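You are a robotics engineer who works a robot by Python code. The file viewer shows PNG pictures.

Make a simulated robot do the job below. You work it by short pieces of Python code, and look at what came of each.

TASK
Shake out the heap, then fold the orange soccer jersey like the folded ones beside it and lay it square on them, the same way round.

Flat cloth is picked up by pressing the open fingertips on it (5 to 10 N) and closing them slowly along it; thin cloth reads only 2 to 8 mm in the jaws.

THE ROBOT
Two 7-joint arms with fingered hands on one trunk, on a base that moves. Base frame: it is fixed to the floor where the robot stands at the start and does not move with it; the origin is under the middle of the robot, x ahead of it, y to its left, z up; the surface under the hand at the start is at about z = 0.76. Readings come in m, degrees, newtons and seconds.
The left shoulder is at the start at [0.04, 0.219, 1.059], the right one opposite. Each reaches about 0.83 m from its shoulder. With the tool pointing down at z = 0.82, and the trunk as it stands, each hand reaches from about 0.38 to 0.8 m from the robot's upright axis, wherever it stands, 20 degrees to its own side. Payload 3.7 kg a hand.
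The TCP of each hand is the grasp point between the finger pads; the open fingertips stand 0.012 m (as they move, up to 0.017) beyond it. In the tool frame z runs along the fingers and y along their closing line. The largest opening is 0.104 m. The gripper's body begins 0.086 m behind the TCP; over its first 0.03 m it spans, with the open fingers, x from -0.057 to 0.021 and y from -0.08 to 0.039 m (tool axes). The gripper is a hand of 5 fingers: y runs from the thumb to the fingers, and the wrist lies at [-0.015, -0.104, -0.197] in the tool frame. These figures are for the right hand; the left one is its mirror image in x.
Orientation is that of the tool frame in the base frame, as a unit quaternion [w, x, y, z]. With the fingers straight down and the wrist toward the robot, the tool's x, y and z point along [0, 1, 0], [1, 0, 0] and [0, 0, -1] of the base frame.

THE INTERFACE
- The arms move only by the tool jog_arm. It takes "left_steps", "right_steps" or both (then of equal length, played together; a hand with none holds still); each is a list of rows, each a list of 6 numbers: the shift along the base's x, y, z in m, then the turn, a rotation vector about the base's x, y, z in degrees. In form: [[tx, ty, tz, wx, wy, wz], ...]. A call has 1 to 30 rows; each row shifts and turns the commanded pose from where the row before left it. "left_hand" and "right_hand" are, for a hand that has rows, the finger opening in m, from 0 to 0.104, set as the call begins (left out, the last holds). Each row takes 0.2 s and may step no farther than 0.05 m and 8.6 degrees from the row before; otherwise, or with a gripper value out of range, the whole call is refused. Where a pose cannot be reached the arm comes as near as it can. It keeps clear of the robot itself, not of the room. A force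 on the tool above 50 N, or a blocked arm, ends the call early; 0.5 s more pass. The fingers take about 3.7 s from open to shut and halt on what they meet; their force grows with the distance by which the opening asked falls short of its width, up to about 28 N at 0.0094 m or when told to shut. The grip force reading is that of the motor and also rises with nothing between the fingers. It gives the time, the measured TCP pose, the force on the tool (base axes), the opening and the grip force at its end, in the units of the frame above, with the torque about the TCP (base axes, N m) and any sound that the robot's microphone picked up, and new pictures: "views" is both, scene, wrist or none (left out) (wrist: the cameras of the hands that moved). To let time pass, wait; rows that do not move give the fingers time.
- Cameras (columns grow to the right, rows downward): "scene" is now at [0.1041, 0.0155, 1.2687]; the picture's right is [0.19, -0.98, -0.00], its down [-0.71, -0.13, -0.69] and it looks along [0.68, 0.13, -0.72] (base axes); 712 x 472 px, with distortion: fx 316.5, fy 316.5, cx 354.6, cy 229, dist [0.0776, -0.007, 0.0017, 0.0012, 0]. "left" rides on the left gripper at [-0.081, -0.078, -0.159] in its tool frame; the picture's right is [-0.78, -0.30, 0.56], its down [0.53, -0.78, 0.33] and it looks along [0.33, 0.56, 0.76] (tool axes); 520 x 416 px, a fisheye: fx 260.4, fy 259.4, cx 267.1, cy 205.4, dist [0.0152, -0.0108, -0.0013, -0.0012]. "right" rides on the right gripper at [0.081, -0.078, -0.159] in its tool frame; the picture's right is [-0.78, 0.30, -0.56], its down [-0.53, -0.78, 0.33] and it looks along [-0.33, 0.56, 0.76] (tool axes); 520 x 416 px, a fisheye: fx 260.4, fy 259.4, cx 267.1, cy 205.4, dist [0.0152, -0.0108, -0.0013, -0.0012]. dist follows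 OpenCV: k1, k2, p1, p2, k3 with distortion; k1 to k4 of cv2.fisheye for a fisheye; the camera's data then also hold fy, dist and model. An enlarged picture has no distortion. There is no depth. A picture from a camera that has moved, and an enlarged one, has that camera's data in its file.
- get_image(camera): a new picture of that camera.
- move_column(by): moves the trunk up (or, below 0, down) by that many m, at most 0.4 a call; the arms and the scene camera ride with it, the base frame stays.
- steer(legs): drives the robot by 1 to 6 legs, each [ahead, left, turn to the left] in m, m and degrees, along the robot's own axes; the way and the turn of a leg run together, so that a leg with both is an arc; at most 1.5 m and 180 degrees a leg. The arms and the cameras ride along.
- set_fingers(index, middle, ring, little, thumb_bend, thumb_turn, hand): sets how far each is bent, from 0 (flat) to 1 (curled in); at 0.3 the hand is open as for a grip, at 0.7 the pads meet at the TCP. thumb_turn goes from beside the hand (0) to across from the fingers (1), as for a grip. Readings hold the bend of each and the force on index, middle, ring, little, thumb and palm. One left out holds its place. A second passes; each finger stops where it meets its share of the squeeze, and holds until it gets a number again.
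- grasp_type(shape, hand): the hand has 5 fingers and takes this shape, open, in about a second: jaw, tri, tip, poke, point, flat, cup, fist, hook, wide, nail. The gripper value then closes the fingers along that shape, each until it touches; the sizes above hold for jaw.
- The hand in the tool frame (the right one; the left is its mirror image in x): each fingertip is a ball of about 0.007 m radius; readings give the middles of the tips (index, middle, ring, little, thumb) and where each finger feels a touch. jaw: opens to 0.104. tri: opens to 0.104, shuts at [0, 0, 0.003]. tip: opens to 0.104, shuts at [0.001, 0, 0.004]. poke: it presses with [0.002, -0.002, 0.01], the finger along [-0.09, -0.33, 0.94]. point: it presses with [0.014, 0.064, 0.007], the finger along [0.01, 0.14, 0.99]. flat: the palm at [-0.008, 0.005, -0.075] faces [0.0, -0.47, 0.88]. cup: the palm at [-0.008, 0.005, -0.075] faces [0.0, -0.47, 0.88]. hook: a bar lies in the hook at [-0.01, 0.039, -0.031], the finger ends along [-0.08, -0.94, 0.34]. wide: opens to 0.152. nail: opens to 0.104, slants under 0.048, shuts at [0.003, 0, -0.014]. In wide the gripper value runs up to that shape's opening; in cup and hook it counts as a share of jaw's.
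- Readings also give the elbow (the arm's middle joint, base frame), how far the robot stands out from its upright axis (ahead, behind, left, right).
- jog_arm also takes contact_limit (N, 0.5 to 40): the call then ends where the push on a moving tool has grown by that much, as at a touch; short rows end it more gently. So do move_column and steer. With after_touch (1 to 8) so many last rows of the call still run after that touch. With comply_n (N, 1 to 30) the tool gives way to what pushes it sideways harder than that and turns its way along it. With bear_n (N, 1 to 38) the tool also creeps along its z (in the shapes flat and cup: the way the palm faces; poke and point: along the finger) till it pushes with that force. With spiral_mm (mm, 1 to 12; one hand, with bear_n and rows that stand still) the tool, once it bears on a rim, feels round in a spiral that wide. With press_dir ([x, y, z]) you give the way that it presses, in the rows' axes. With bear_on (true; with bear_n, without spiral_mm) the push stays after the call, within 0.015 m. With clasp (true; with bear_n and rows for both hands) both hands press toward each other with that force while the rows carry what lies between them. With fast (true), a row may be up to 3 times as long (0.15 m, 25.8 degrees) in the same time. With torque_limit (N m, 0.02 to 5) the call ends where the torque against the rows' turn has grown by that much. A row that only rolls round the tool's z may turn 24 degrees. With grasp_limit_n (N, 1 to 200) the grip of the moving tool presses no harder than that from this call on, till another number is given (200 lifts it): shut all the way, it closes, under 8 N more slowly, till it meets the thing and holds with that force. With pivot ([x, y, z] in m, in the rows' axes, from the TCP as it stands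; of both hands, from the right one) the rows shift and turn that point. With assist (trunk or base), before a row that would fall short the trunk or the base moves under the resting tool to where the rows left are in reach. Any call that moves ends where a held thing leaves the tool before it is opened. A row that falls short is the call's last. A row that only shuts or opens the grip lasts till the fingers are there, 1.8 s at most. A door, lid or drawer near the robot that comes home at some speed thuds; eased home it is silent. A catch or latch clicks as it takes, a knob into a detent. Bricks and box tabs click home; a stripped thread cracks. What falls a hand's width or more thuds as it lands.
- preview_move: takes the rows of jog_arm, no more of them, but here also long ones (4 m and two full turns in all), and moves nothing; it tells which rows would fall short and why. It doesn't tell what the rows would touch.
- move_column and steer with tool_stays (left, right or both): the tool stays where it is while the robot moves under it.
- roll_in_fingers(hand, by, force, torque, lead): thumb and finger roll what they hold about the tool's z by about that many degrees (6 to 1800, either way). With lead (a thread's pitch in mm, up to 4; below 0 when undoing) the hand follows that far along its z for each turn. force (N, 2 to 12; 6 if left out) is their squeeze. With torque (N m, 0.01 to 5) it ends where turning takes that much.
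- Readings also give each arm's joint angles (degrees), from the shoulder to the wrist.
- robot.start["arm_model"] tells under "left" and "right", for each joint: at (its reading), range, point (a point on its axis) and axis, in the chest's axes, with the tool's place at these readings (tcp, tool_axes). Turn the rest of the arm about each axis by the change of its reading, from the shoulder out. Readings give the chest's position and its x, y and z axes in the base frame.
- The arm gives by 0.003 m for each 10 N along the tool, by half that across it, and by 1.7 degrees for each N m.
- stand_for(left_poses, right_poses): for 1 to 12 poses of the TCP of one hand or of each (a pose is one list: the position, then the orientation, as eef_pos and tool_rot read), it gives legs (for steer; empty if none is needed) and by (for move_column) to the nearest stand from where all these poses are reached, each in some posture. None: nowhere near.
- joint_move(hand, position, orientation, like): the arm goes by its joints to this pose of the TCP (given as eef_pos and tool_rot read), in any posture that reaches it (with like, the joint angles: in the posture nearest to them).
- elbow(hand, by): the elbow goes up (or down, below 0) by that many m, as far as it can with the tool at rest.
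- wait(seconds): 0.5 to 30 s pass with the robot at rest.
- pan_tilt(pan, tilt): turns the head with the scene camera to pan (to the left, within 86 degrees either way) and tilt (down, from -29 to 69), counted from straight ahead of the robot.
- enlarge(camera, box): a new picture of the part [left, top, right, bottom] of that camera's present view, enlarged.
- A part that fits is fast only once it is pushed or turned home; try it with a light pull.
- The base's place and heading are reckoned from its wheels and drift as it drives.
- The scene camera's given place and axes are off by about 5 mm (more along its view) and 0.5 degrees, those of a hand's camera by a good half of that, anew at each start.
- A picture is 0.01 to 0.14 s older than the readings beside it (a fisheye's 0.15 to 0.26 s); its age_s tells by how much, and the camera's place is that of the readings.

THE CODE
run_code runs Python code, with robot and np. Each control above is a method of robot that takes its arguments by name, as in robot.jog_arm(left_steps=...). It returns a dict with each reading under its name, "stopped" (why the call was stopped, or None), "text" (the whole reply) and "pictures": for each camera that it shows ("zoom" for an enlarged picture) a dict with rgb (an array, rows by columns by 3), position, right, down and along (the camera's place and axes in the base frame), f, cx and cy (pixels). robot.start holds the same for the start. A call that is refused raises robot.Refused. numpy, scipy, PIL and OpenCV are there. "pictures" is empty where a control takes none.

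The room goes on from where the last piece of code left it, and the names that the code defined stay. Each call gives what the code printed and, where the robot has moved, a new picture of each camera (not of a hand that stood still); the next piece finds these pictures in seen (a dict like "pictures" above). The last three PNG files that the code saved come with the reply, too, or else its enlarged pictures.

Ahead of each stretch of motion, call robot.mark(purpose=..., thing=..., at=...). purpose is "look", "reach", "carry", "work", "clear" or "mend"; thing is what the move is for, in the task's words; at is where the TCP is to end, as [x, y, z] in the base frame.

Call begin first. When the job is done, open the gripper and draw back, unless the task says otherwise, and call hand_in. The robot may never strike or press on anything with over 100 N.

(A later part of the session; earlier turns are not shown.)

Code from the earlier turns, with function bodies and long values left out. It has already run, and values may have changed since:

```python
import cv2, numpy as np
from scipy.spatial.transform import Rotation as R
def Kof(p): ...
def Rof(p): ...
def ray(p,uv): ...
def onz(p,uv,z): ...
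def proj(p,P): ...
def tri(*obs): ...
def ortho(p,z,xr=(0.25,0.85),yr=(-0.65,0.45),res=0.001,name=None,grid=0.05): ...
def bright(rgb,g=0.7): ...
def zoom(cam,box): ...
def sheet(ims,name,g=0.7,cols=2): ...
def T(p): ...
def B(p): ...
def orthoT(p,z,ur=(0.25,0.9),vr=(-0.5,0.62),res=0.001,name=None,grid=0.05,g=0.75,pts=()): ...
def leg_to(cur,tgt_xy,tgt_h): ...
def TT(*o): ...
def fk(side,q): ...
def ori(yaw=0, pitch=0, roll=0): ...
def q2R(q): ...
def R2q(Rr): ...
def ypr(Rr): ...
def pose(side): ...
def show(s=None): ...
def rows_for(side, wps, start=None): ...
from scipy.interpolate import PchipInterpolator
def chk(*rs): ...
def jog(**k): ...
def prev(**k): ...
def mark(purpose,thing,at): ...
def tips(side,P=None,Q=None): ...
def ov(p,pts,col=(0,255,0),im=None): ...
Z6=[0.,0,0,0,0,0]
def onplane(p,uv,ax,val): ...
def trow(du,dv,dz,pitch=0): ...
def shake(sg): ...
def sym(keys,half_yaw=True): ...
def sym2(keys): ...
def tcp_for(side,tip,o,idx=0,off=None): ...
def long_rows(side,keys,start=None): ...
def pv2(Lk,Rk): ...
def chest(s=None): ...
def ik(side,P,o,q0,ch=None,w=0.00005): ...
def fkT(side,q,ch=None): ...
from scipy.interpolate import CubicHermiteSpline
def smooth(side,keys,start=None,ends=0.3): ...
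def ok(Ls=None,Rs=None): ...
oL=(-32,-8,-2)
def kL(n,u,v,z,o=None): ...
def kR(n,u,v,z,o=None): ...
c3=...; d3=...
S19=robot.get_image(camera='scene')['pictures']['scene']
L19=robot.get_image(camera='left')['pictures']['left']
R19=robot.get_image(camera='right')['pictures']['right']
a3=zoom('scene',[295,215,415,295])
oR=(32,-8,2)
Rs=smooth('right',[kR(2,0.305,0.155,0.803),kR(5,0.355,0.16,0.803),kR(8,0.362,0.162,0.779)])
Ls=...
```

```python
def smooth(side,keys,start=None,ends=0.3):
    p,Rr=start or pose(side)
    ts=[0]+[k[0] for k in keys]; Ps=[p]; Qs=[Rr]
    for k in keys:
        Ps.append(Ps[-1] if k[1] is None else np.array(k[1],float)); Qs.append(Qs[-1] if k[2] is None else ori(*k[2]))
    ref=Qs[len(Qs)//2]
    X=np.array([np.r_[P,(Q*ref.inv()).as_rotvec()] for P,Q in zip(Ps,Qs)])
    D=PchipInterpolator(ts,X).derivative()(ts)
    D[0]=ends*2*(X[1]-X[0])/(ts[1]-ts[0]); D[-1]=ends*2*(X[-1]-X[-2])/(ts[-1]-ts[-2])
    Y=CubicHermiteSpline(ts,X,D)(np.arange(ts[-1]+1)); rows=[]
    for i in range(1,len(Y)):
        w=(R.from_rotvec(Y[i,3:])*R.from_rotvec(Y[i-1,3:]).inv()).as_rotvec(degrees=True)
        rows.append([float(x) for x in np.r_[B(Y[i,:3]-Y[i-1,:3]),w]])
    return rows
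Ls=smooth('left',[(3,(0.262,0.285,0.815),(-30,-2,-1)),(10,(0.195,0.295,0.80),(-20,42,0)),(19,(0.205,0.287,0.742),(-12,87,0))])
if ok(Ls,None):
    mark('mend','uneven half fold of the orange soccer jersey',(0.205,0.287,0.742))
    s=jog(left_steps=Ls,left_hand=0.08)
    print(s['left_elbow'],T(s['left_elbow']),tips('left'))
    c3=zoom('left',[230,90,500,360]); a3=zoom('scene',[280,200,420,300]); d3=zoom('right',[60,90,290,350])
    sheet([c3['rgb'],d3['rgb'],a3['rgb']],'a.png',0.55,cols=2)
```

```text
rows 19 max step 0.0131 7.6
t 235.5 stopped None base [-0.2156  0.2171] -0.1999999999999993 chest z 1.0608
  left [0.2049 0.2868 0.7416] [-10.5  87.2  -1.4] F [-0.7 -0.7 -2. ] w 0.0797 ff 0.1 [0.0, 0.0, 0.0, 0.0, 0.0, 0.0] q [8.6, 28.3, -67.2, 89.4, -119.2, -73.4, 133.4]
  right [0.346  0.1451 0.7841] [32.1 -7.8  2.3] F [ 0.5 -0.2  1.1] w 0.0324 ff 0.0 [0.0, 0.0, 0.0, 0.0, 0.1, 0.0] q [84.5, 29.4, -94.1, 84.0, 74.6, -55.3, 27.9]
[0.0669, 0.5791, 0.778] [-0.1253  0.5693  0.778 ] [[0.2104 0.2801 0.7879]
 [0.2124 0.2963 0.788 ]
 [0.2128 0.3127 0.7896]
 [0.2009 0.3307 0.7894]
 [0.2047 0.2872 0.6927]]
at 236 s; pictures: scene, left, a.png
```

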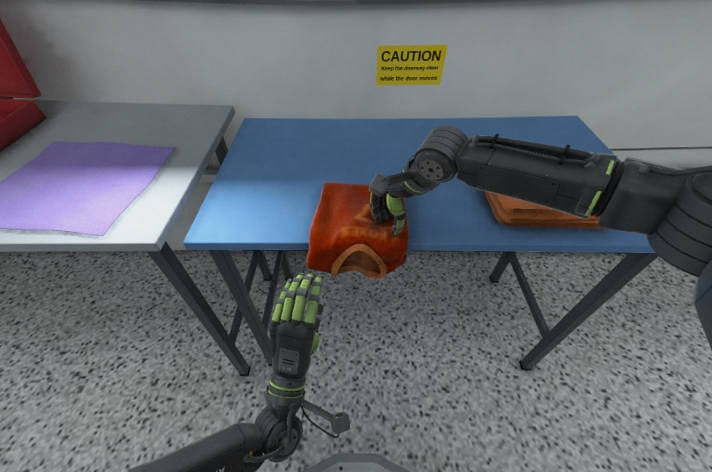

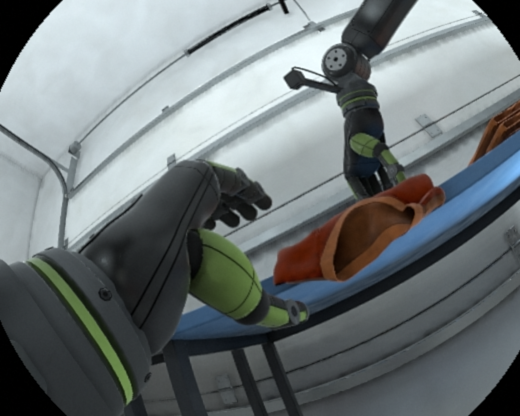

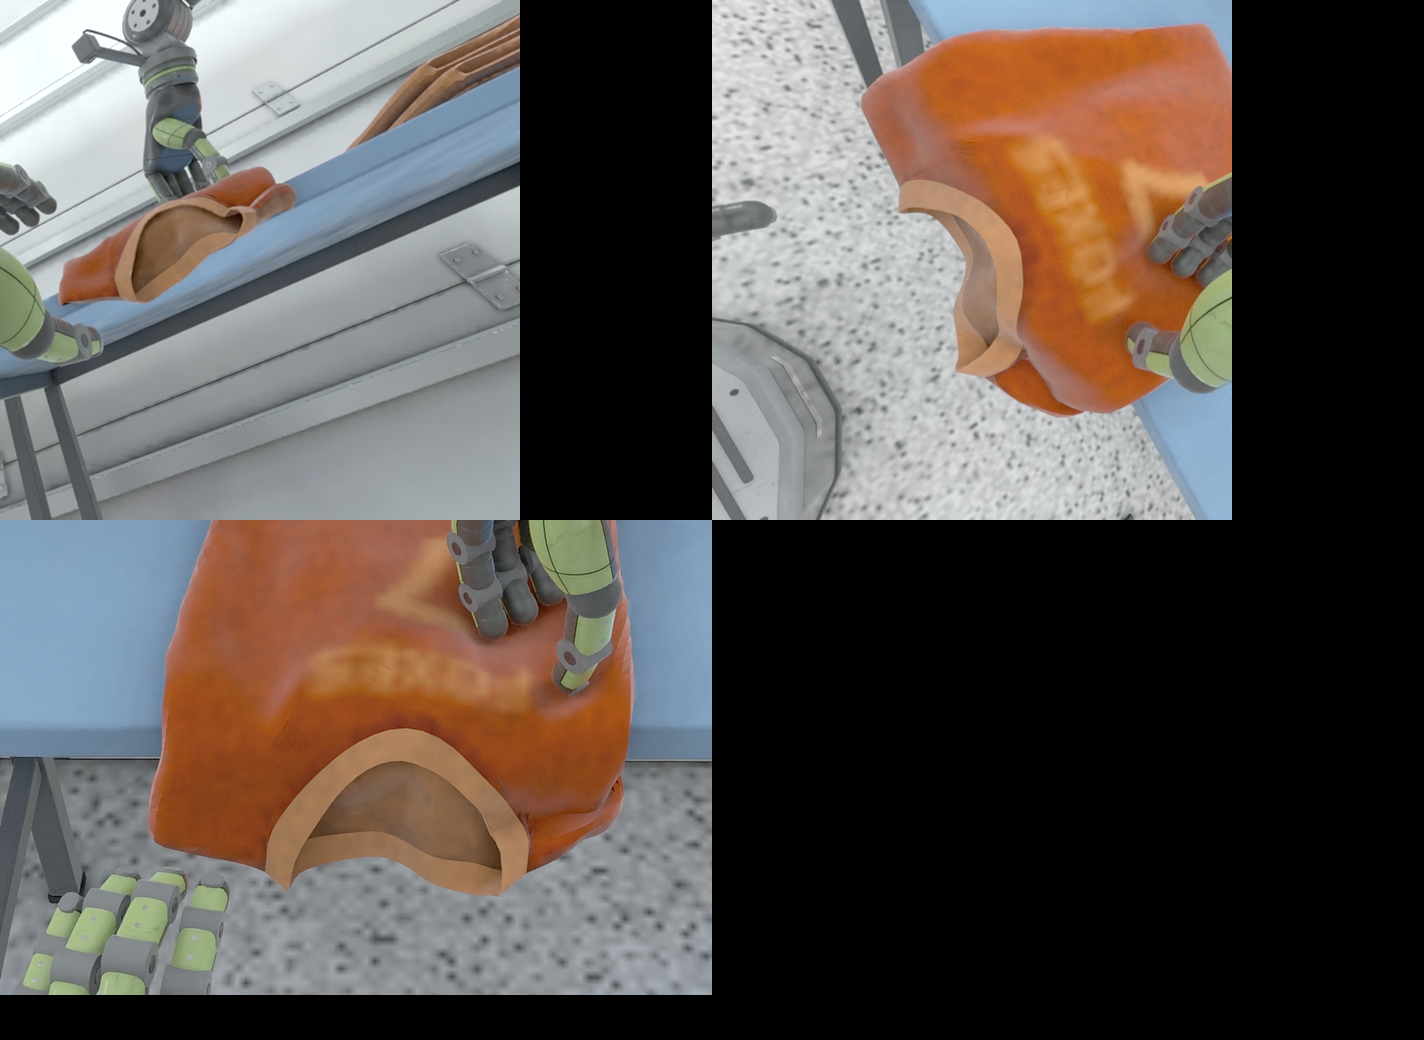

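```python
show()
S=robot.get_image(camera='scene')['pictures']['scene']
L=robot.get_image(camera='left')['pictures']['left']
R_=robot.get_image(camera='right')['pictures']['right']
from PIL import Image
Image.fromarray(S['rgb']).resize((1424,944)).save('s.png')
Image.fromarray(L['rgb']).resize((1040,832)).save('l.png')
Image.fromarray(R_['rgb']).resize((1040,832)).save('r.png')
```

```text
t 235.5 stopped None base [-0.2156  0.2171] -0.1999999999999993 chest z 1.0608
  left [0.2049 0.2868 0.7416] [-10.5  87.2  -1.4] F [-0.7 -0.7 -2. ] w 0.0797 ff 0.1 [0.0, 0.0, 0.0, 0.0, 0.0, 0.0] q [8.6, 28.3, -67.2, 89.4, -119.2, -73.4, 133.4]
  right [0.346  0.1451 0.7841] [32.1 -7.8  2.3] F [ 0.5 -0.2  1.1] w 0.0324 ff 0.0 [0.0, 0.0, 0.0, 0.0, 0.1, 0.0] q [84.5, 29.4, -94.1, 84.0, 74.6, -55.3, 27.9]
at 236 s; pictures: s.png, l.png, r.png
```

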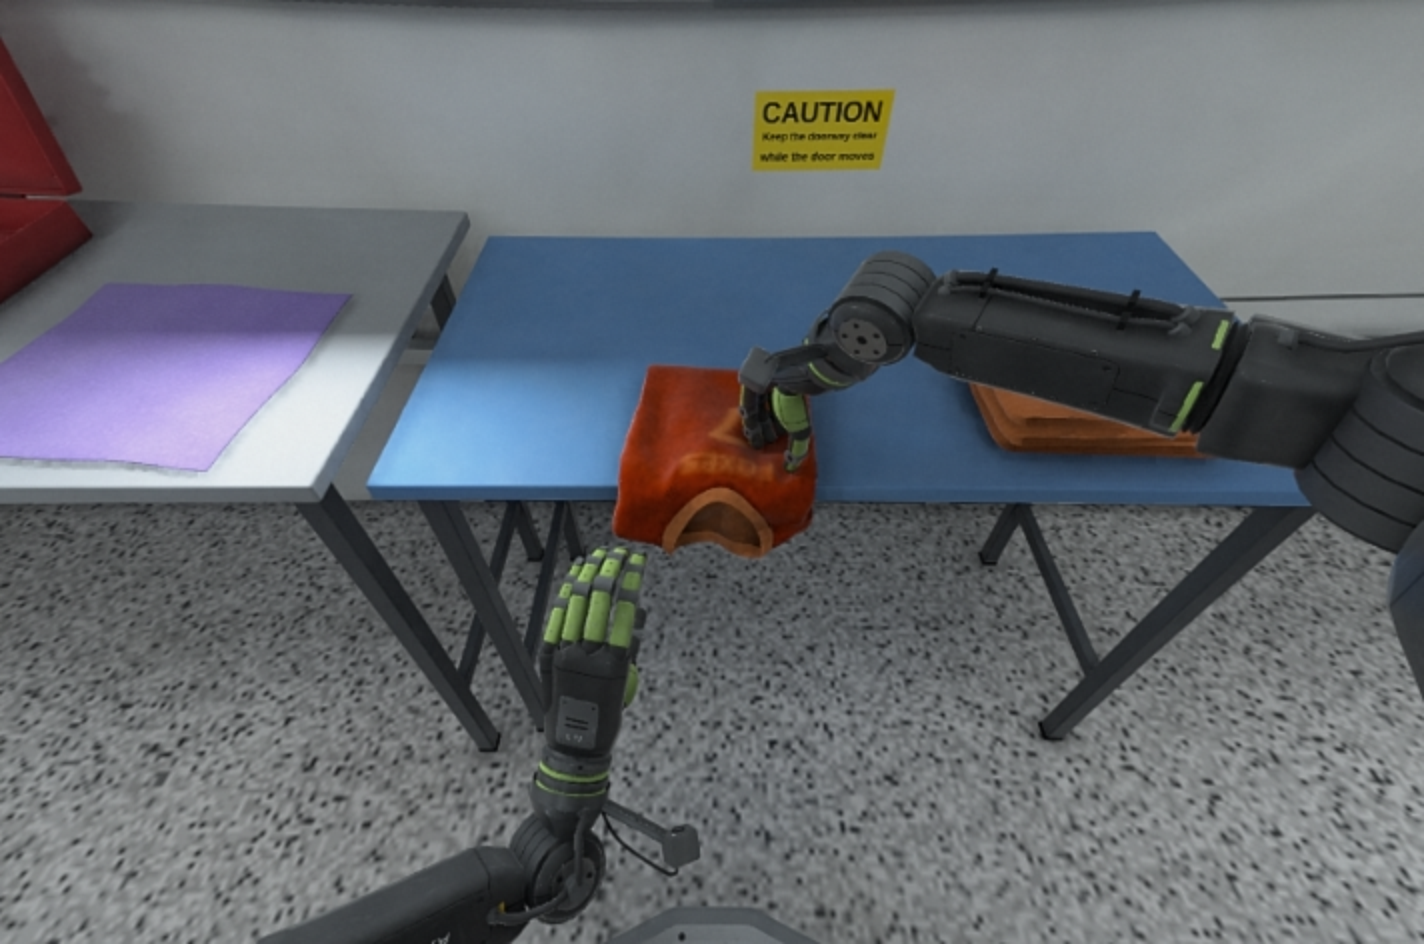

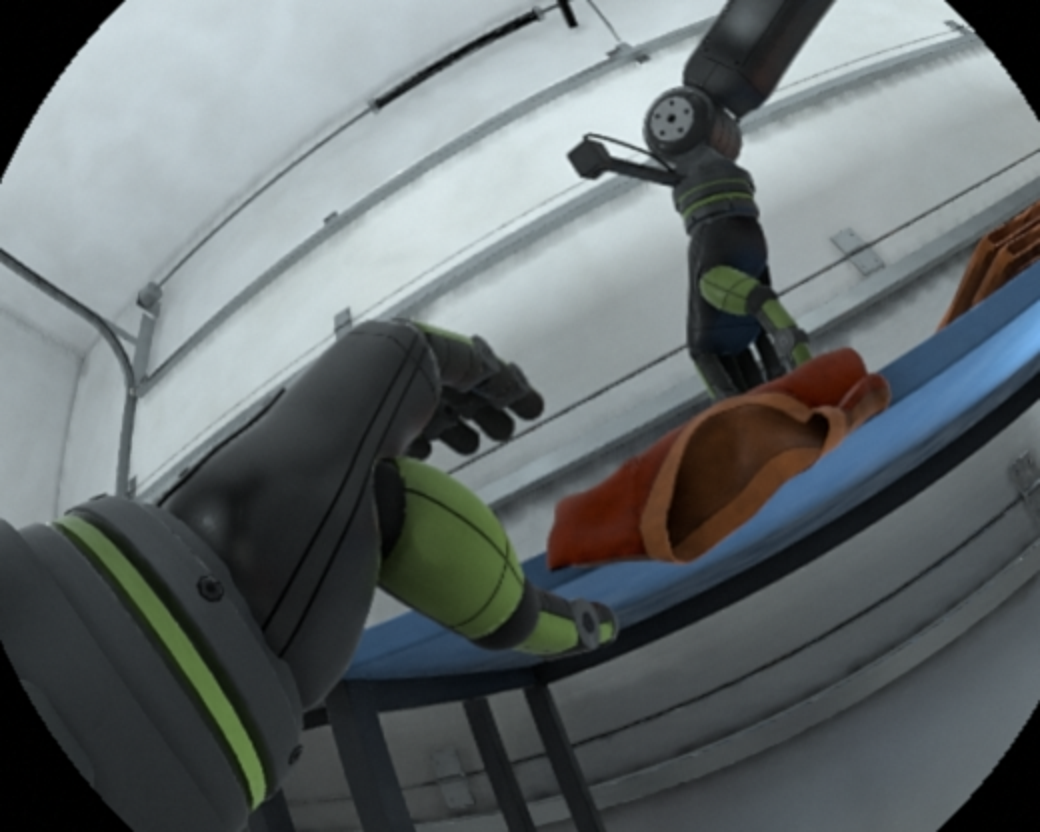

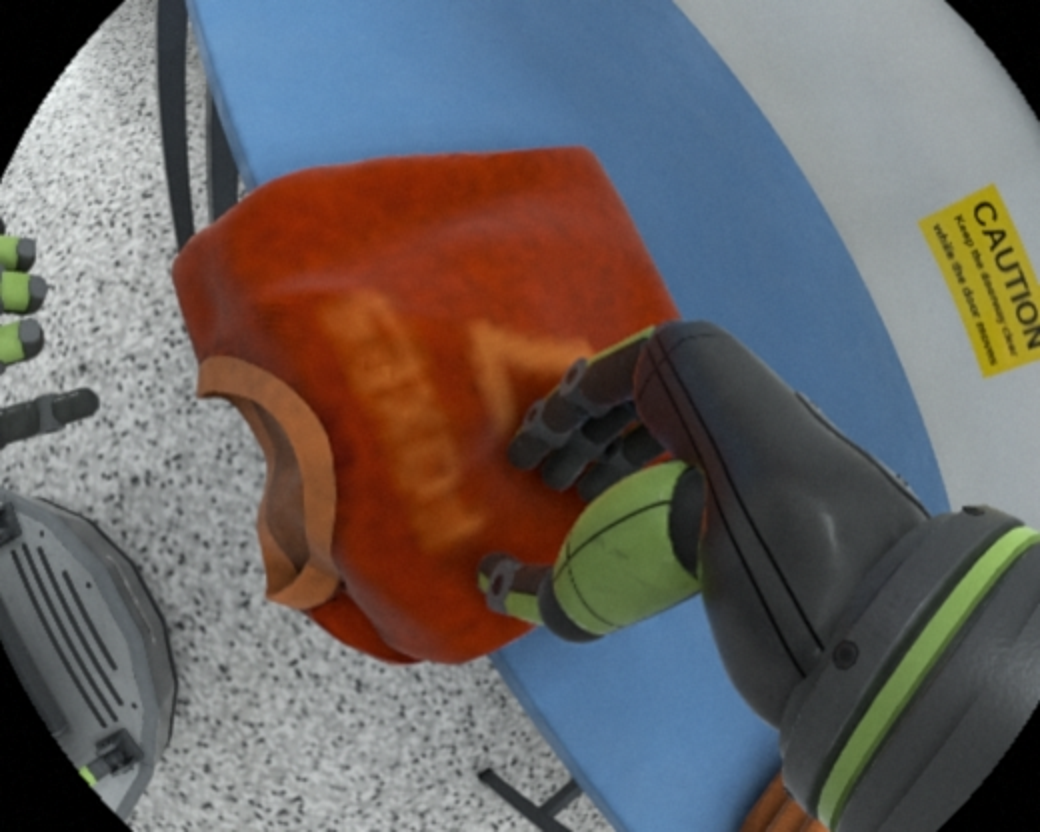

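```python
zs=zoom('scene',[290,170,430,295]); zl=zoom('left',[255,155,465,325]); zr=zoom('right',[70,60,390,350])
for n,z in (('zs',zs),('zl',zl),('zr',zr)):
    print(n,z['rgb'].shape,T(z['position']))
    Image.fromarray(bright(z['rgb'],0.7)).save(n+'.png')
```

```text
zs (475, 712, 3) [-0.1119  0.2163  1.2694]
zl (520, 520, 3) [0.029  0.2417 0.6716]
zr (520, 520, 3) [0.2596 0.1786 0.9554]
at 236 s; pictures: zs.png, zl.png, zr.png
```

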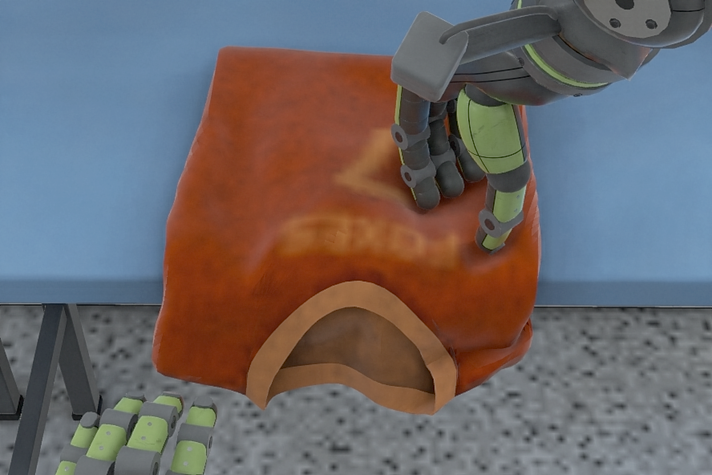

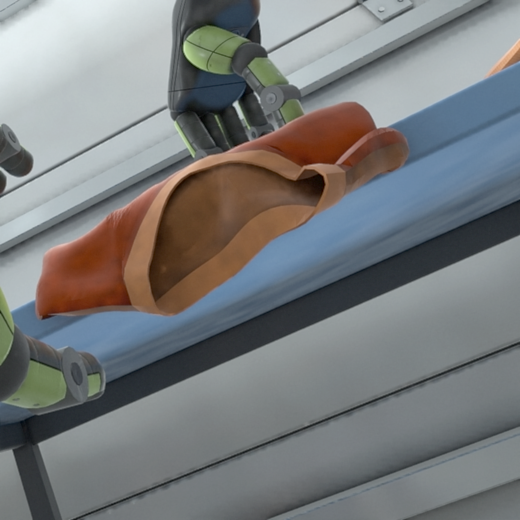

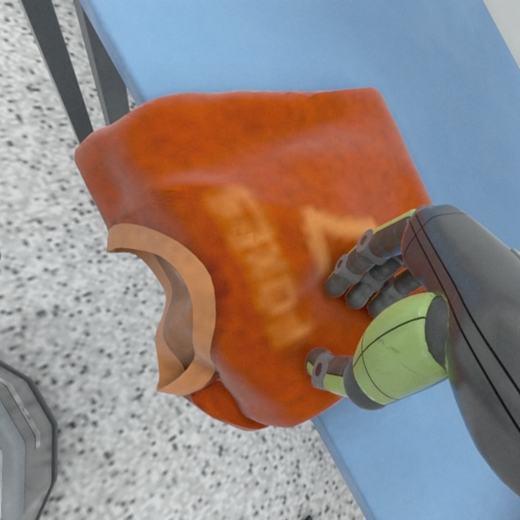

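```python
pts={'Ltip':[(zs,(265,410)),(zl,(165,314)),(zr,(107,249))],
'Rtip':[(zs,(435,414)),(zl,(325,208)),(zr,(158,391))],
'Lcollar_base':[(zs,(247,394)),(zl,(134,306)),(zr,(109,230))],
'Lcorner':[(zs,(158,371)),(zl,(38,315)),(zr,(76,155))],
'neckV':[(zs,(355,282)),(zl,(237,153)),(zr,(215,300))],
'Rcorner':[(zs,(522,357)),(zl,(400,140)),(zr,(255,428))],
'Rcollar_base':[(zs,(457,393)),(zl,(345,180)),(zr,(187,395))]}
for k,o in pts.items():
    print(k,TT(*o), 'sl',TT(o[0],o[1])[0],'sr',TT(o[0],o[2])[0],'lr',TT(o[1],o[2])[0])
print('fold corner L',TT((zs,(220,48)),(zr,(375,89))))
print(tips('left'));print(tips('right'))
```

```text
Ltip (array([0.2633, 0.2547, 0.7122]), [0.0038, 0.003, 0.0033]) sl [0.2685 0.2546 0.7109] sr [0.2605 0.2541 0.7211] lr [0.2602 0.2541 0.71  ]
Rtip (array([0.2526, 0.1647, 0.7241]), [0.0038, 0.0074, 0.0078]) sl [0.2594 0.1664 0.7221] sr [0.2477 0.1627 0.7379] lr [0.249  0.1656 0.7211]
Lcollar_base (array([0.2685, 0.2647, 0.7212]), [0.003, 0.0013, 0.0027]) sl [0.2723 0.2654 0.7207] sr [0.2666 0.2636 0.727 ] lr [0.266  0.2642 0.7194]
Lcorner (array([0.272 , 0.3115, 0.7368]), [0.0037, 0.001, 0.004]) sl [0.2755 0.3135 0.7375] sr [0.2714 0.3102 0.739 ] lr [0.2693 0.3103 0.735 ]
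neckV (array([0.2942, 0.1917, 0.7797]), [0.0169, 0.0138, 0.0042]) sl [0.2985 0.1923 0.7797] sr [0.2895 0.198  0.7936] lr [0.2902 0.1844 0.7755]
Rcorner (array([0.2821, 0.1141, 0.7423]), [0.0022, 0.0021, 0.0042]) sl [0.2823 0.1161 0.7414] sr [0.2802 0.1141 0.746 ] lr [0.2826 0.1127 0.7426]
Rcollar_base (array([0.2622, 0.1517, 0.7322]), [0.0024, 0.0034, 0.0045]) sl [0.2661 0.1525 0.7311] sr [0.2588 0.1514 0.7413] lr [0.2601 0.1518 0.7304]
fold corner L (array([0.4964, 0.2923, 0.7775]), [0.0039, 0.0039])
[[0.2104 0.2801 0.7879]
 [0.2124 0.2963 0.788 ]
 [0.2128 0.3127 0.7896]
 [0.2009 0.3307 0.7894]
 [0.2047 0.2872 0.6927]]
[[0.3618 0.163  0.7762]
 [0.3712 0.149  0.7762]
 [0.3809 0.1354 0.7796]
 [0.3927 0.1243 0.7916]
 [0.3252 0.1314 0.7851]]
at 236 s; pictures: none, as the robot has not moved
```

```python
Ls=smooth('left',[(3,(0.262,0.287,0.747),None),(5,(0.290,0.287,0.752),(-11,87,0))])
print(ok(Ls))
# preview of the right hand's swing
Rs=smooth('right',[(2,(0.338,0.140,0.812),(31,-2,2)),(6,(0.285,0.120,0.835),(24,27,1)),(11,(0.215,0.112,0.785),(15,65,0)),(15,(0.205,0.122,0.745),(12,87,0))])
print(ok(None,Rs))
pv=robot.preview_move(right_steps=Rs); print(pv['text'][:600])
```

```text
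rows 5 max step 0.0215 0.5
True
rows 15 max step 0.0207 8.5
True
every row is in reach
right fingertips at the last pose, as now bent (base frame): [[0.24, 0.054, 0.768], [0.237, 0.037, 0.768], [0.231, 0.022, 0.77], [0.217, 0.008, 0.772], [0.234, 0.049, 0.72]]
at 236 s; pictures: scene
```

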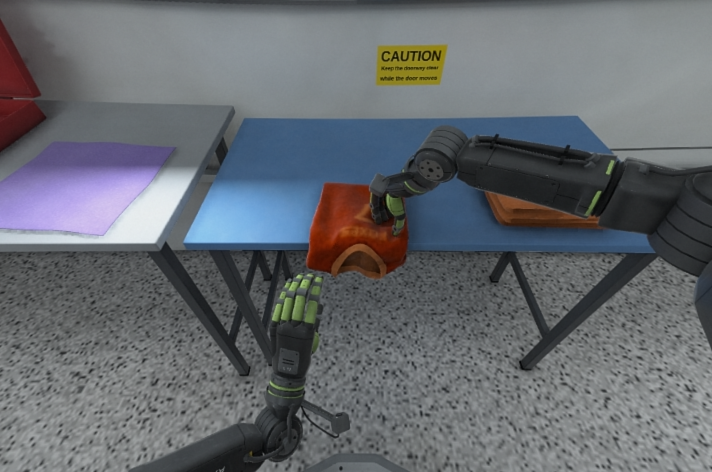

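```python
def path(side,rows):
    p,Q=pose(side); out=[]
    for r in rows:
        p=p+T(r[:3]); Q=R.from_rotvec(r[3:],degrees=True)*Q; out.append((p.copy(),Q))
    return out
for p,Q in path('right',Rs):
    print(p.round(3),'cam',(p+T(Q.apply([0.081,-0.078,-0.159]))).round(3),'thumb',(p+T(Q.apply([0,-0.045,0.002]))).round(3))
p,Q=path('left',Ls)[-1]; print('Lcam',p+T(Q.apply([-0.081,-0.078,-0.159])))
mark('reach','left shoulder of the jersey',(0.290,0.287,0.752))
s=jog(left_steps=Ls,views='both')
zl=zoom('left',[200,150,420,350]); zs=zoom('scene',[290,190,430,310])
sheet([zl['rgb'],zs['rgb']],'a.png',0.7,2)
```

```text
[0.343 0.143 0.798] cam [0.251 0.174 0.967] thumb [0.305 0.119 0.8  ]
[0.338 0.14  0.812] cam [0.237 0.167 0.976] thumb [0.299 0.117 0.812]
[0.329 0.136 0.82 ] cam [0.215 0.158 0.977] thumb [0.29  0.113 0.816]
[0.315 0.13  0.828] cam [0.185 0.147 0.972] thumb [0.277 0.109 0.817]
[0.3   0.124 0.833] cam [0.153 0.138 0.96 ] thumb [0.262 0.106 0.816]
[0.285 0.12  0.835] cam [0.123 0.134 0.942] thumb [0.249 0.104 0.813]
[0.27  0.118 0.831] cam [0.096 0.133 0.918] thumb [0.236 0.104 0.804]
[0.253 0.115 0.822] cam [0.07  0.134 0.886] thumb [0.223 0.104 0.79 ]
[0.236 0.114 0.81 ] cam [0.047 0.137 0.85 ] thumb [0.21  0.105 0.774]
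[0.223 0.112 0.797] cam [0.031 0.141 0.814] thumb [0.202 0.106 0.757]
[0.215 0.112 0.785] cam [0.023 0.144 0.782] thumb [0.198 0.108 0.743]
[0.211 0.113 0.774] cam [0.021 0.149 0.751] thumb [0.199 0.11  0.731]
[0.209 0.116 0.763] cam [0.023 0.156 0.721] thumb [0.201 0.114 0.719]
[0.207 0.12  0.753] cam [0.026 0.162 0.695] thumb [0.203 0.119 0.708]
[0.205 0.122 0.745] cam [0.029 0.167 0.675] thumb [0.205 0.122 0.7  ]
Lcam [0.1147 0.2386 0.6824]
t 237.0 stopped None base [-0.2156  0.2171] -0.1999999999999993 chest z 1.0608
  left [0.2897 0.2872 0.7527] [-9.3 86.8 -1.7] F [-0.8 -0.5 -2.3] w 0.0797 ff 0.1 [0.0, 0.1, 0.0, 0.0, 0.0, 0.0] q [17.9, 24.1, -64.3, 80.6, -114.8, -67.7, 137.7]
  right [0.346  0.1449 0.7842] [32.1 -7.8  2.3] F [ 0.2 -0.3  1.1] w 0.0331 ff 0.0 [0.0, 0.1, 0.1, 0.0, 0.0, 0.1] q [84.5, 29.5, -94.1, 84.1, 74.5, -55.3, 28.0]
at 237 s; pictures: scene, left, a.png
```

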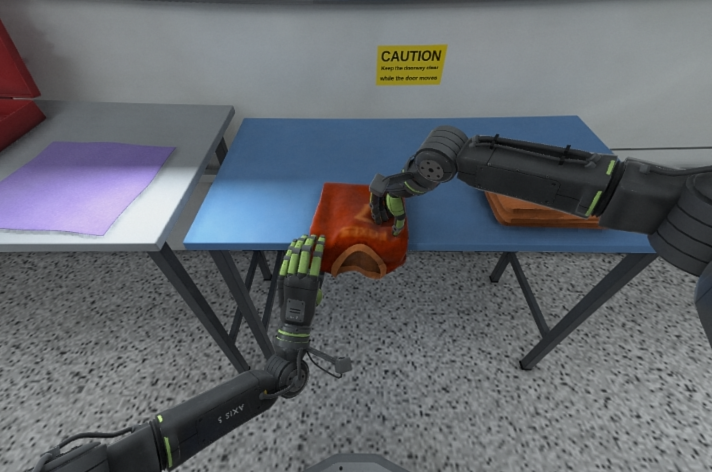

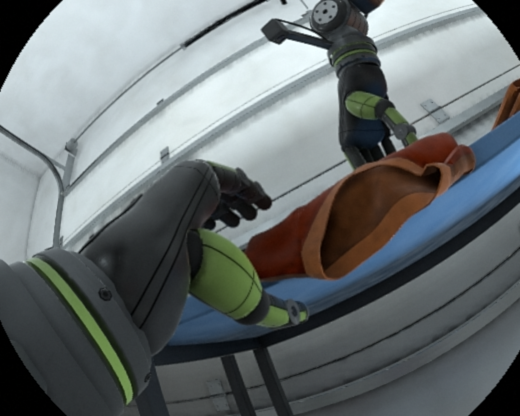

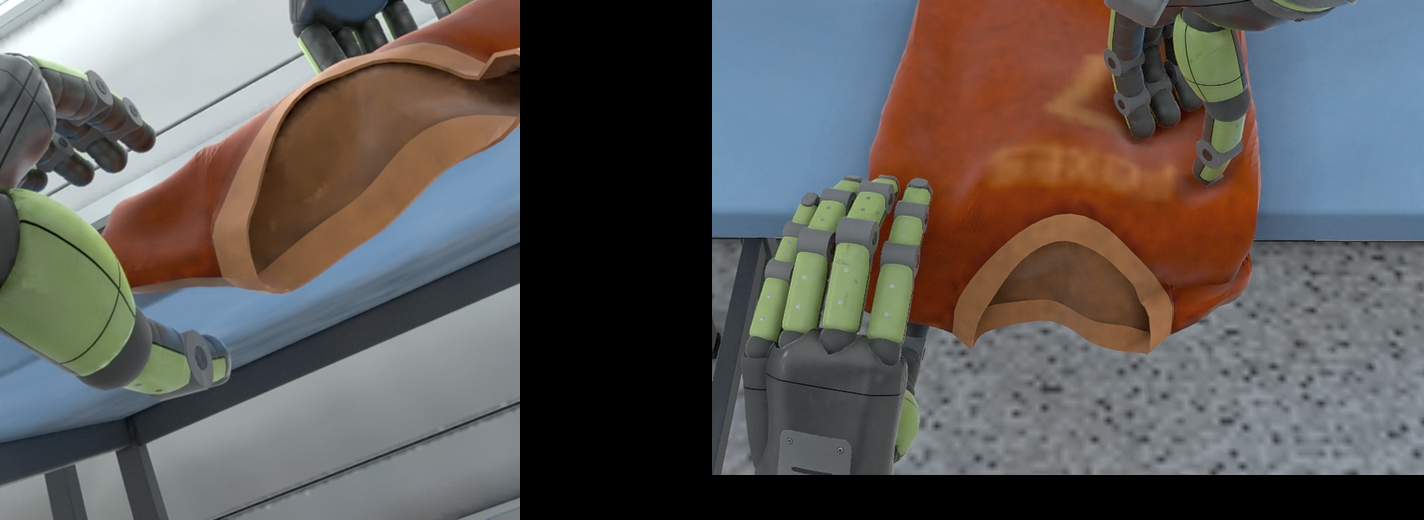

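```python
Ls=smooth('left',[(4,(0.290,0.287,0.764),(-11,87,0)),(16,(0.286,0.287,0.769),(-11,87,0))])
Rs=smooth('right',[(1,(0.346,0.145,0.787),(32,-8,2)),(3,(0.338,0.140,0.814),(31,-2,2)),(7,(0.285,0.120,0.835),(24,27,1)),(12,(0.215,0.112,0.785),(15,65,0)),(16,(0.210,0.122,0.750),(12,87,0))])
if ok(Ls,Rs):
    mark('reach','both shoulders of the jersey',(0.210,0.122,0.750))
    s=jog(left_steps=Ls,right_steps=Rs,left_hand=0.0,right_hand=0.075,views='both')
    zs=zoom('scene',[290,170,430,295]); zr=zoom('right',[100,130,330,350]); zl=zoom('left',[220,130,480,340])
    sheet([zs['rgb'],zr['rgb'],zl['rgb']],'a.png',0.7,2)
```

```text
rows 16 max step 0.0035 0.1
rows 16 max step 0.0212 8.5
t 240.8 stopped None base [-0.2156  0.2171] -0.1999999999999993 chest z 1.0598
  left [0.2859 0.2872 0.7689] [-10.6  86.8  -0.5] F [-1.  -0.5 -2.1] w 0.0 ff 28.2 [0.1, 0.1, 0.0, 0.0, 0.0, 0.0] q [17.4, 25.5, -63.5, 85.2, -113.5, -65.8, 134.9]
  right [0.2088 0.122  0.7502] [ 7.5 87.   4.2] F [ 0.9 -0.7 -1.1] w 0.0756 ff 0.0 [0.0, 0.0, 0.0, 0.1, 0.0, 0.1] q [25.4, 35.1, -90.4, 92.5, -102.9, -87.3, 128.8]
at 241 s; pictures: scene, right, left, a.png
```

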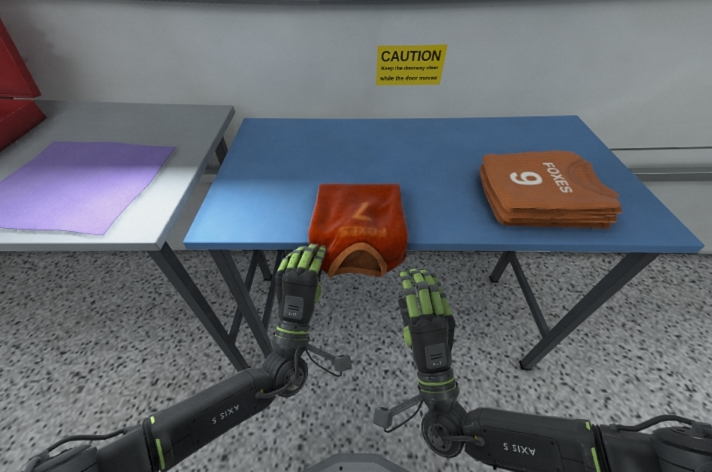

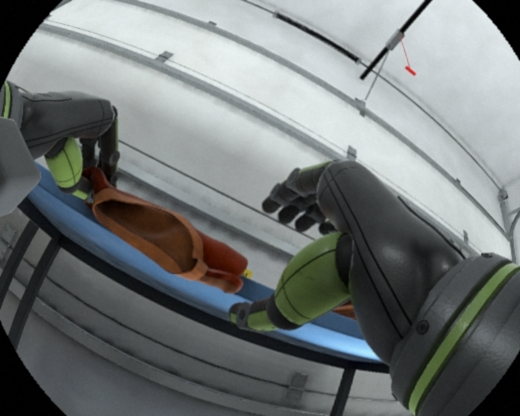

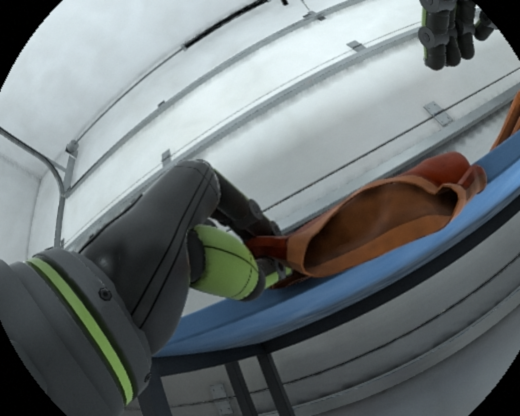

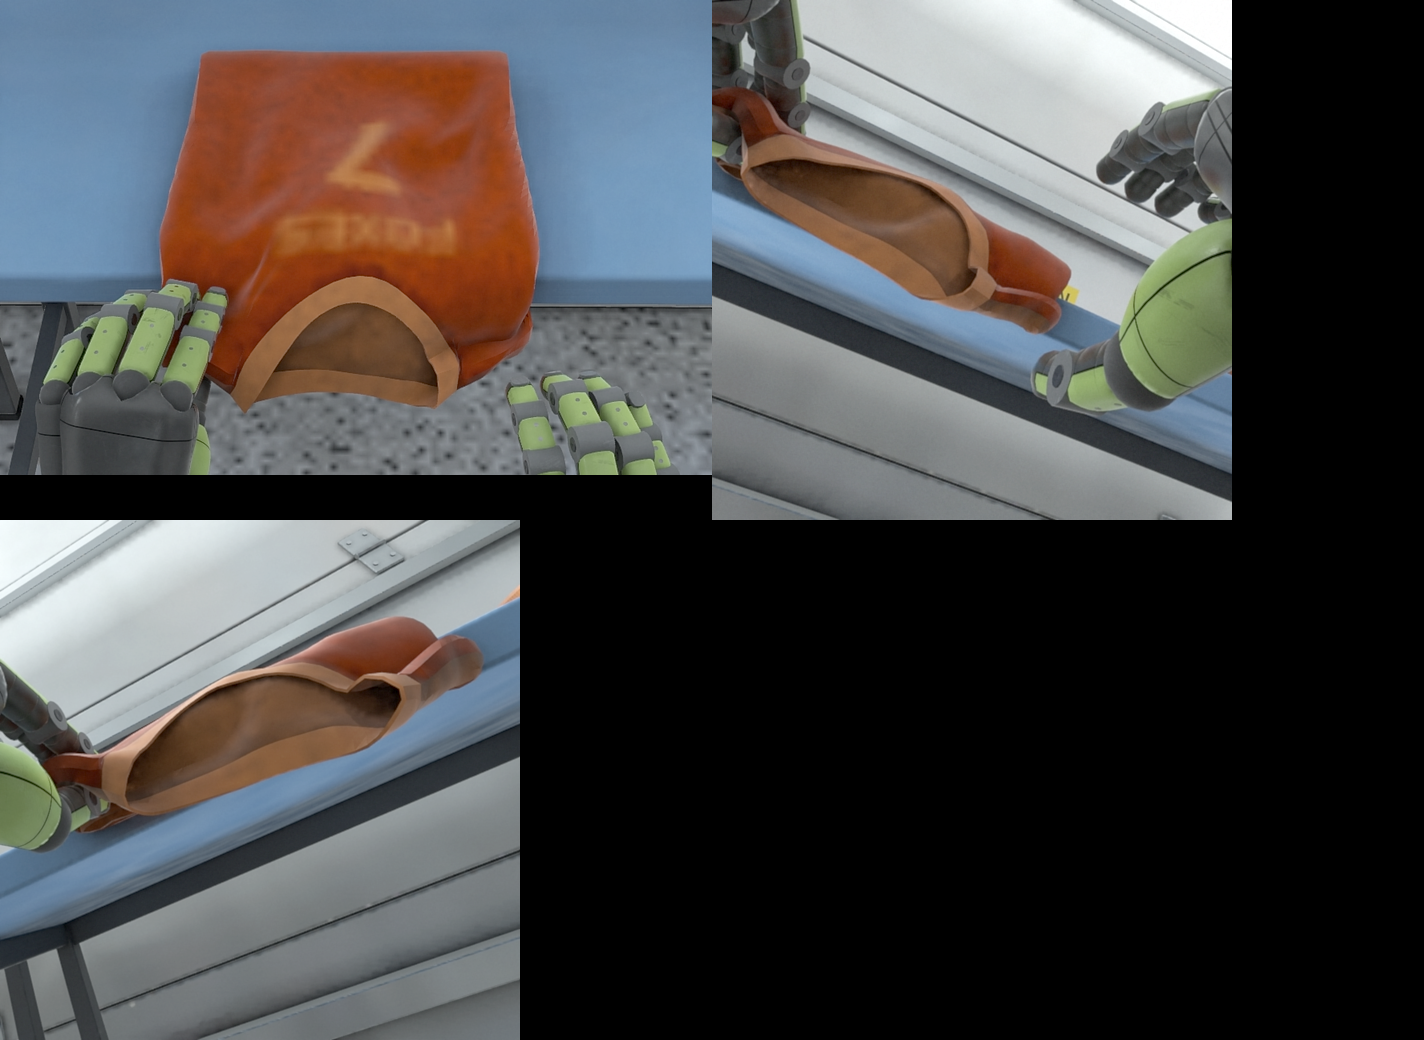

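```python
z1=zoom('right',[45,140,135,230]); z2=zoom('left',[235,215,325,305]); z3=zoom('right',[175,230,265,320]); z4=zoom('scene',[370,225,420,280])
sheet([z1['rgb'],z2['rgb'],z3['rgb'],z4['rgb']],'a.png',0.55,2)
print(s['text'])
print(tips('left'))
```

```text
t: 240.8
left_eef_pos: [0.3638, 0.1785, 0.7689]
left_tool_rot: [0.595, 0.629, 0.363, 0.343]
left_ft_force: [-1.1, -0.2, -2.1]
left_wrist_torque: [-0.15, -0.28, 0.13]
left_grip_width: 0.0
left_finger_force: 28.2
left_shape: jaw
left_bend: [0.69, 0.71, 0.72, 0.72, 0.68, 1.0]
left_finger forces: [0.1, 0.1, 0.0, 0.0, 0.0, 0.0]
left_fingertips: [[-0.006, 0.0042, 0.0058], [0.0088, 0.0031, 0.0055], [0.027, 0.0002, 0.0002], [0.043, 0.0003, -0.0114], [-0.0006, -0.0127, 0.0031]]
left_joint angles: [17.4, 25.5, -63.5, 85.2, -113.5, -65.8, 134.9]
left_elbow: [0.1061, 0.5509, 0.783]
right_eef_pos: [0.2372, 0.0474, 0.7502]
right_tool_rot: [0.516, 0.545, 0.478, 0.456]
right_ft_force: [0.6, -0.9, -1.1]
right_wrist_torque: [-0.05, -0.21, 0.13]
right_grip_width: 0.0756
right_finger_force: 0.0
right_shape: jaw
right_bend: [0.41, 0.41, 0.41, 0.42, 0.41, 0.99]
right_finger forces: [0.0, 0.0, 0.0, 0.1, 0.0, 0.1]
right_fingertips: [[0.0058, 0.0454, 0.004], [-0.0111, 0.0458, 0.004], [-0.0266, 0.0451, 0.0002], [-0.0423, 0.0447, -0.0134], [0.0003, -0.0451, 0.0037]]
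right_joint angles: [25.4, 35.1, -90.4, 92.5, -102.9, -87.3, 128.8]
right_elbow: [-0.1109, -0.1401, 0.815]
left joints allow a turn about the tool's z of: [150.0, -130.0]
right joints allow a turn about the tool's z of: [80.0, -100.0]
trunk travel left (down, up): [-0.298, 0.174]
robot x, y, heading: [-0.1332, 0.2755, -19.2]
stands out: [0.52, 0.4, 0.42, 0.45]
chest position: [-0.1332, 0.2742, 1.0598]
chest axes: [[0.9457, -0.3252, -0.0003], [0.3252, 0.9457, 0.0002], [0.0002, -0.0003, 1.0]]
head pan, tilt: [0.1, 46.9]
[[0.2906 0.2802 0.7728]
 [0.2931 0.2948 0.7717]
 [0.2912 0.3137 0.7691]
 [0.283  0.3316 0.7698]
 [0.2881 0.2862 0.756 ]]
at 241 s; pictures: a.png
```

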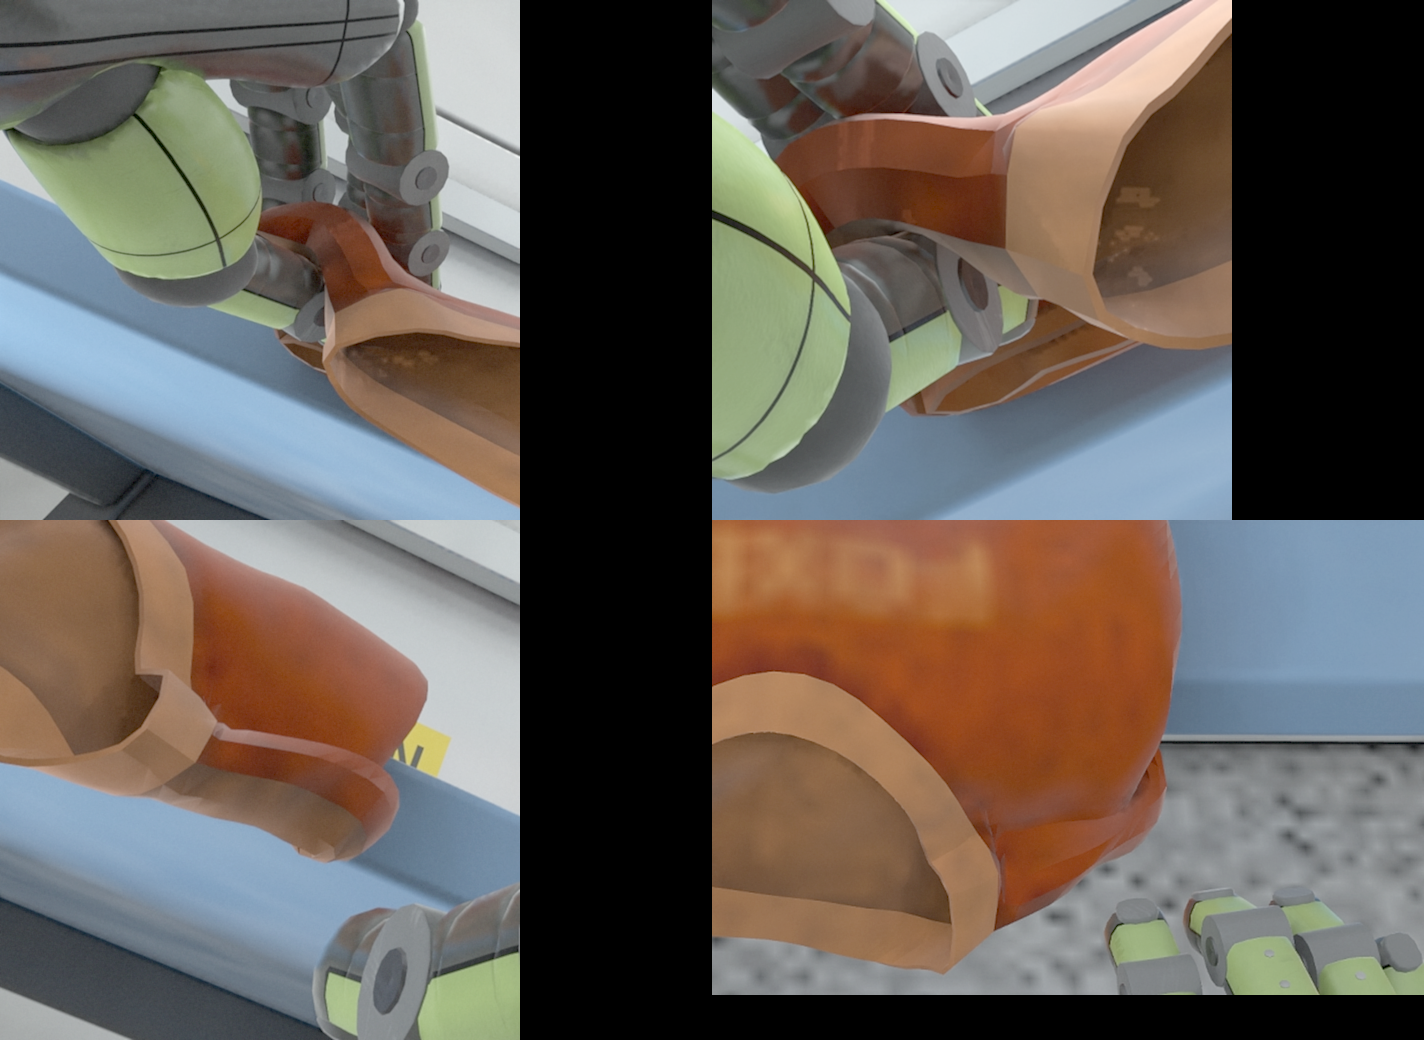

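```python
print('sliver corner',TT((z2,(195,400)),(z1,(277,338))))
print('sliver on u=.305',onplane(z2,[(195,400),(208,414),(280,405),(420,345)],0,0.305))
print('sliver on u=.305 R',onplane(z1,[(277,338),(325,370)],0,0.305))
print('L collar base',TT((z2,(295,170)),(z1,(330,305))))
# right shoulder
print('R collar base',TT((z3,(218,210)),(z4,(287,405))), TT((z3,(218,210)),(zl,(400,155))))
print('R corner',TT((z3,(395,280)),(z4,(452,270))), TT((z3,(392,275)),(zl,(470,122))))
print('R bulge',TT((z3,(427,165)),(zl,(420,100))))
print(onplane(z3,[(300,225),(375,250),(398,280),(340,340),(300,330),(200,290)],0,0.278))
z5=zoom('left',[420,150,510,240]); sheet([z5['rgb'],z2['rgb']],'a.png',0.55,2)
```

```text
sliver corner (array([0.2884, 0.2975, 0.7414]), [0.0044, 0.0044])
sliver on u=.305 [[0.305  0.3045 0.7502]
 [0.305  0.3033 0.7476]
 [0.305  0.2928 0.7445]
 [0.305  0.2712 0.7438]]
sliver on u=.305 R [[0.305  0.3041 0.7407]
 [0.305  0.2888 0.7382]]
L collar base (array([0.2133, 0.2579, 0.7345]), [0.0046, 0.0046])
R collar base (array([0.2668, 0.1499, 0.7335]), [0.0007, 0.0007]) (array([0.273 , 0.1488, 0.7383]), [0.0032, 0.0032])
R corner (array([0.2998, 0.1085, 0.7431]), [0.0007, 0.0007]) (array([0.2904, 0.1108, 0.7438]), [0.0021, 0.0021])
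R bulge (array([0.2989, 0.1106, 0.7673]), [0.0002, 0.0002])
[[0.278  0.1334 0.7399]
 [0.278  0.1184 0.7415]
 [0.278  0.1122 0.7383]
 [0.278  0.1182 0.7243]
 [0.278  0.1257 0.723 ]
 [0.278  0.1451 0.7223]]
at 241 s; pictures: a.png
```

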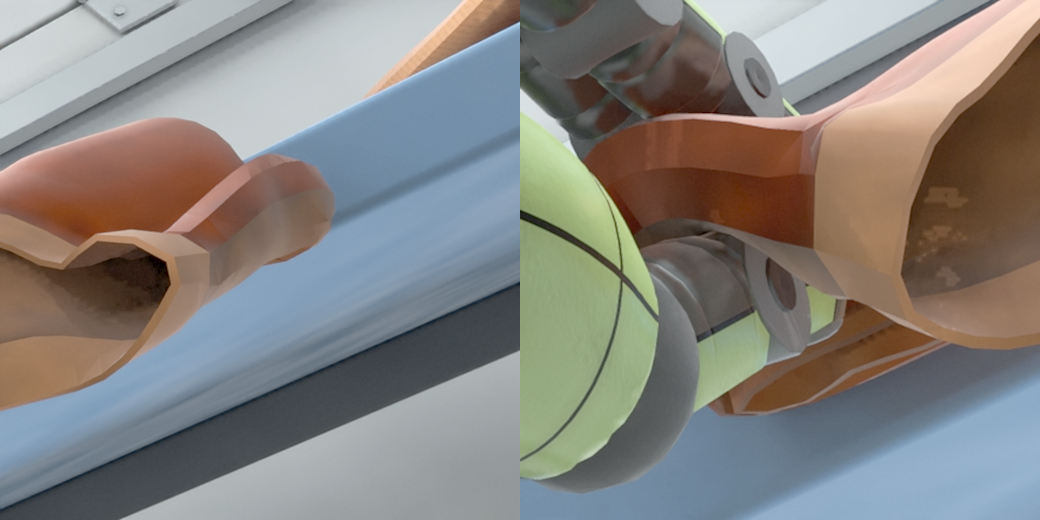

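```python
Rs=smooth('right',[(3,(0.262,0.128,0.748),(11,87,0)),(5,(0.289,0.130,0.750),(11,87,0))])
if ok(None,Rs):
    mark('reach','right shoulder of the jersey',(0.286,0.130,0.769))
    s=jog(right_steps=Rs)
    Rs=smooth('right',[(4,(0.289,0.130,0.764),(11,87,0)),(14,(0.285,0.130,0.769),(11,87,0))])
    s=jog(right_steps=Rs,right_hand=0.0,views='both')
    zs=zoom('scene',[290,170,430,295]); zr=zoom('right',[170,200,290,320]); zl=zoom('left',[380,110,500,230])
    sheet([zs['rgb'],zr['rgb'],zl['rgb']],'a.png',0.6,2)
    print(tips('right'))
```

```text
rows 5 max step 0.02 0.3
t 242.4 stopped None base [-0.2156  0.2171] -0.1999999999999993 chest z 1.0599
  left [0.2862 0.2872 0.7687] [-10.6  86.8  -0.5] F [-1.  -0.7 -2.2] w 0.0 ff 27.5 [0.0, 0.0, 0.0, 0.1, 0.0, 0.1] q [17.4, 25.5, -63.5, 85.1, -113.5, -65.9, 134.9]
  right [0.2901 0.1294 0.7486] [ 8.5 87.   2.7] F [ 1.  -0.3 -1.2] w 0.0756 ff 0.1 [0.0, 0.0, 0.0, 0.0, 0.0, 0.1] q [32.3, 29.1, -87.9, 80.2, -97.9, -82.2, 135.8]
t 245.6 stopped None base [-0.2156  0.2171] -0.1999999999999993 chest z 1.0599
  left [0.2862 0.2872 0.7687] [-10.6  86.8  -0.5] F [-1.  -0.8 -2.3] w 0.0 ff 27.5 [0.0, 0.1, 0.0, 0.1, 0.1, 0.0] q [17.4, 25.5, -63.5, 85.1, -113.5, -65.9, 134.9]
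  right [0.285  0.1303 0.7694] [ 8.5 87.   2.7] F [ 0.7 -0.5 -1.3] w 0.0 ff 27.5 [0.0, 0.1, 0.1, 0.1, 0.0, 0.0] q [32.6, 31.3, -87.1, 86.2, -97.1, -80.8, 132.2]
[[0.2881 0.1364 0.7728]
 [0.2921 0.12   0.7711]
 [0.2906 0.1038 0.7692]
 [0.2841 0.0863 0.8126]
 [0.2876 0.1319 0.7555]]
at 246 s; pictures: scene, right, a.png
```

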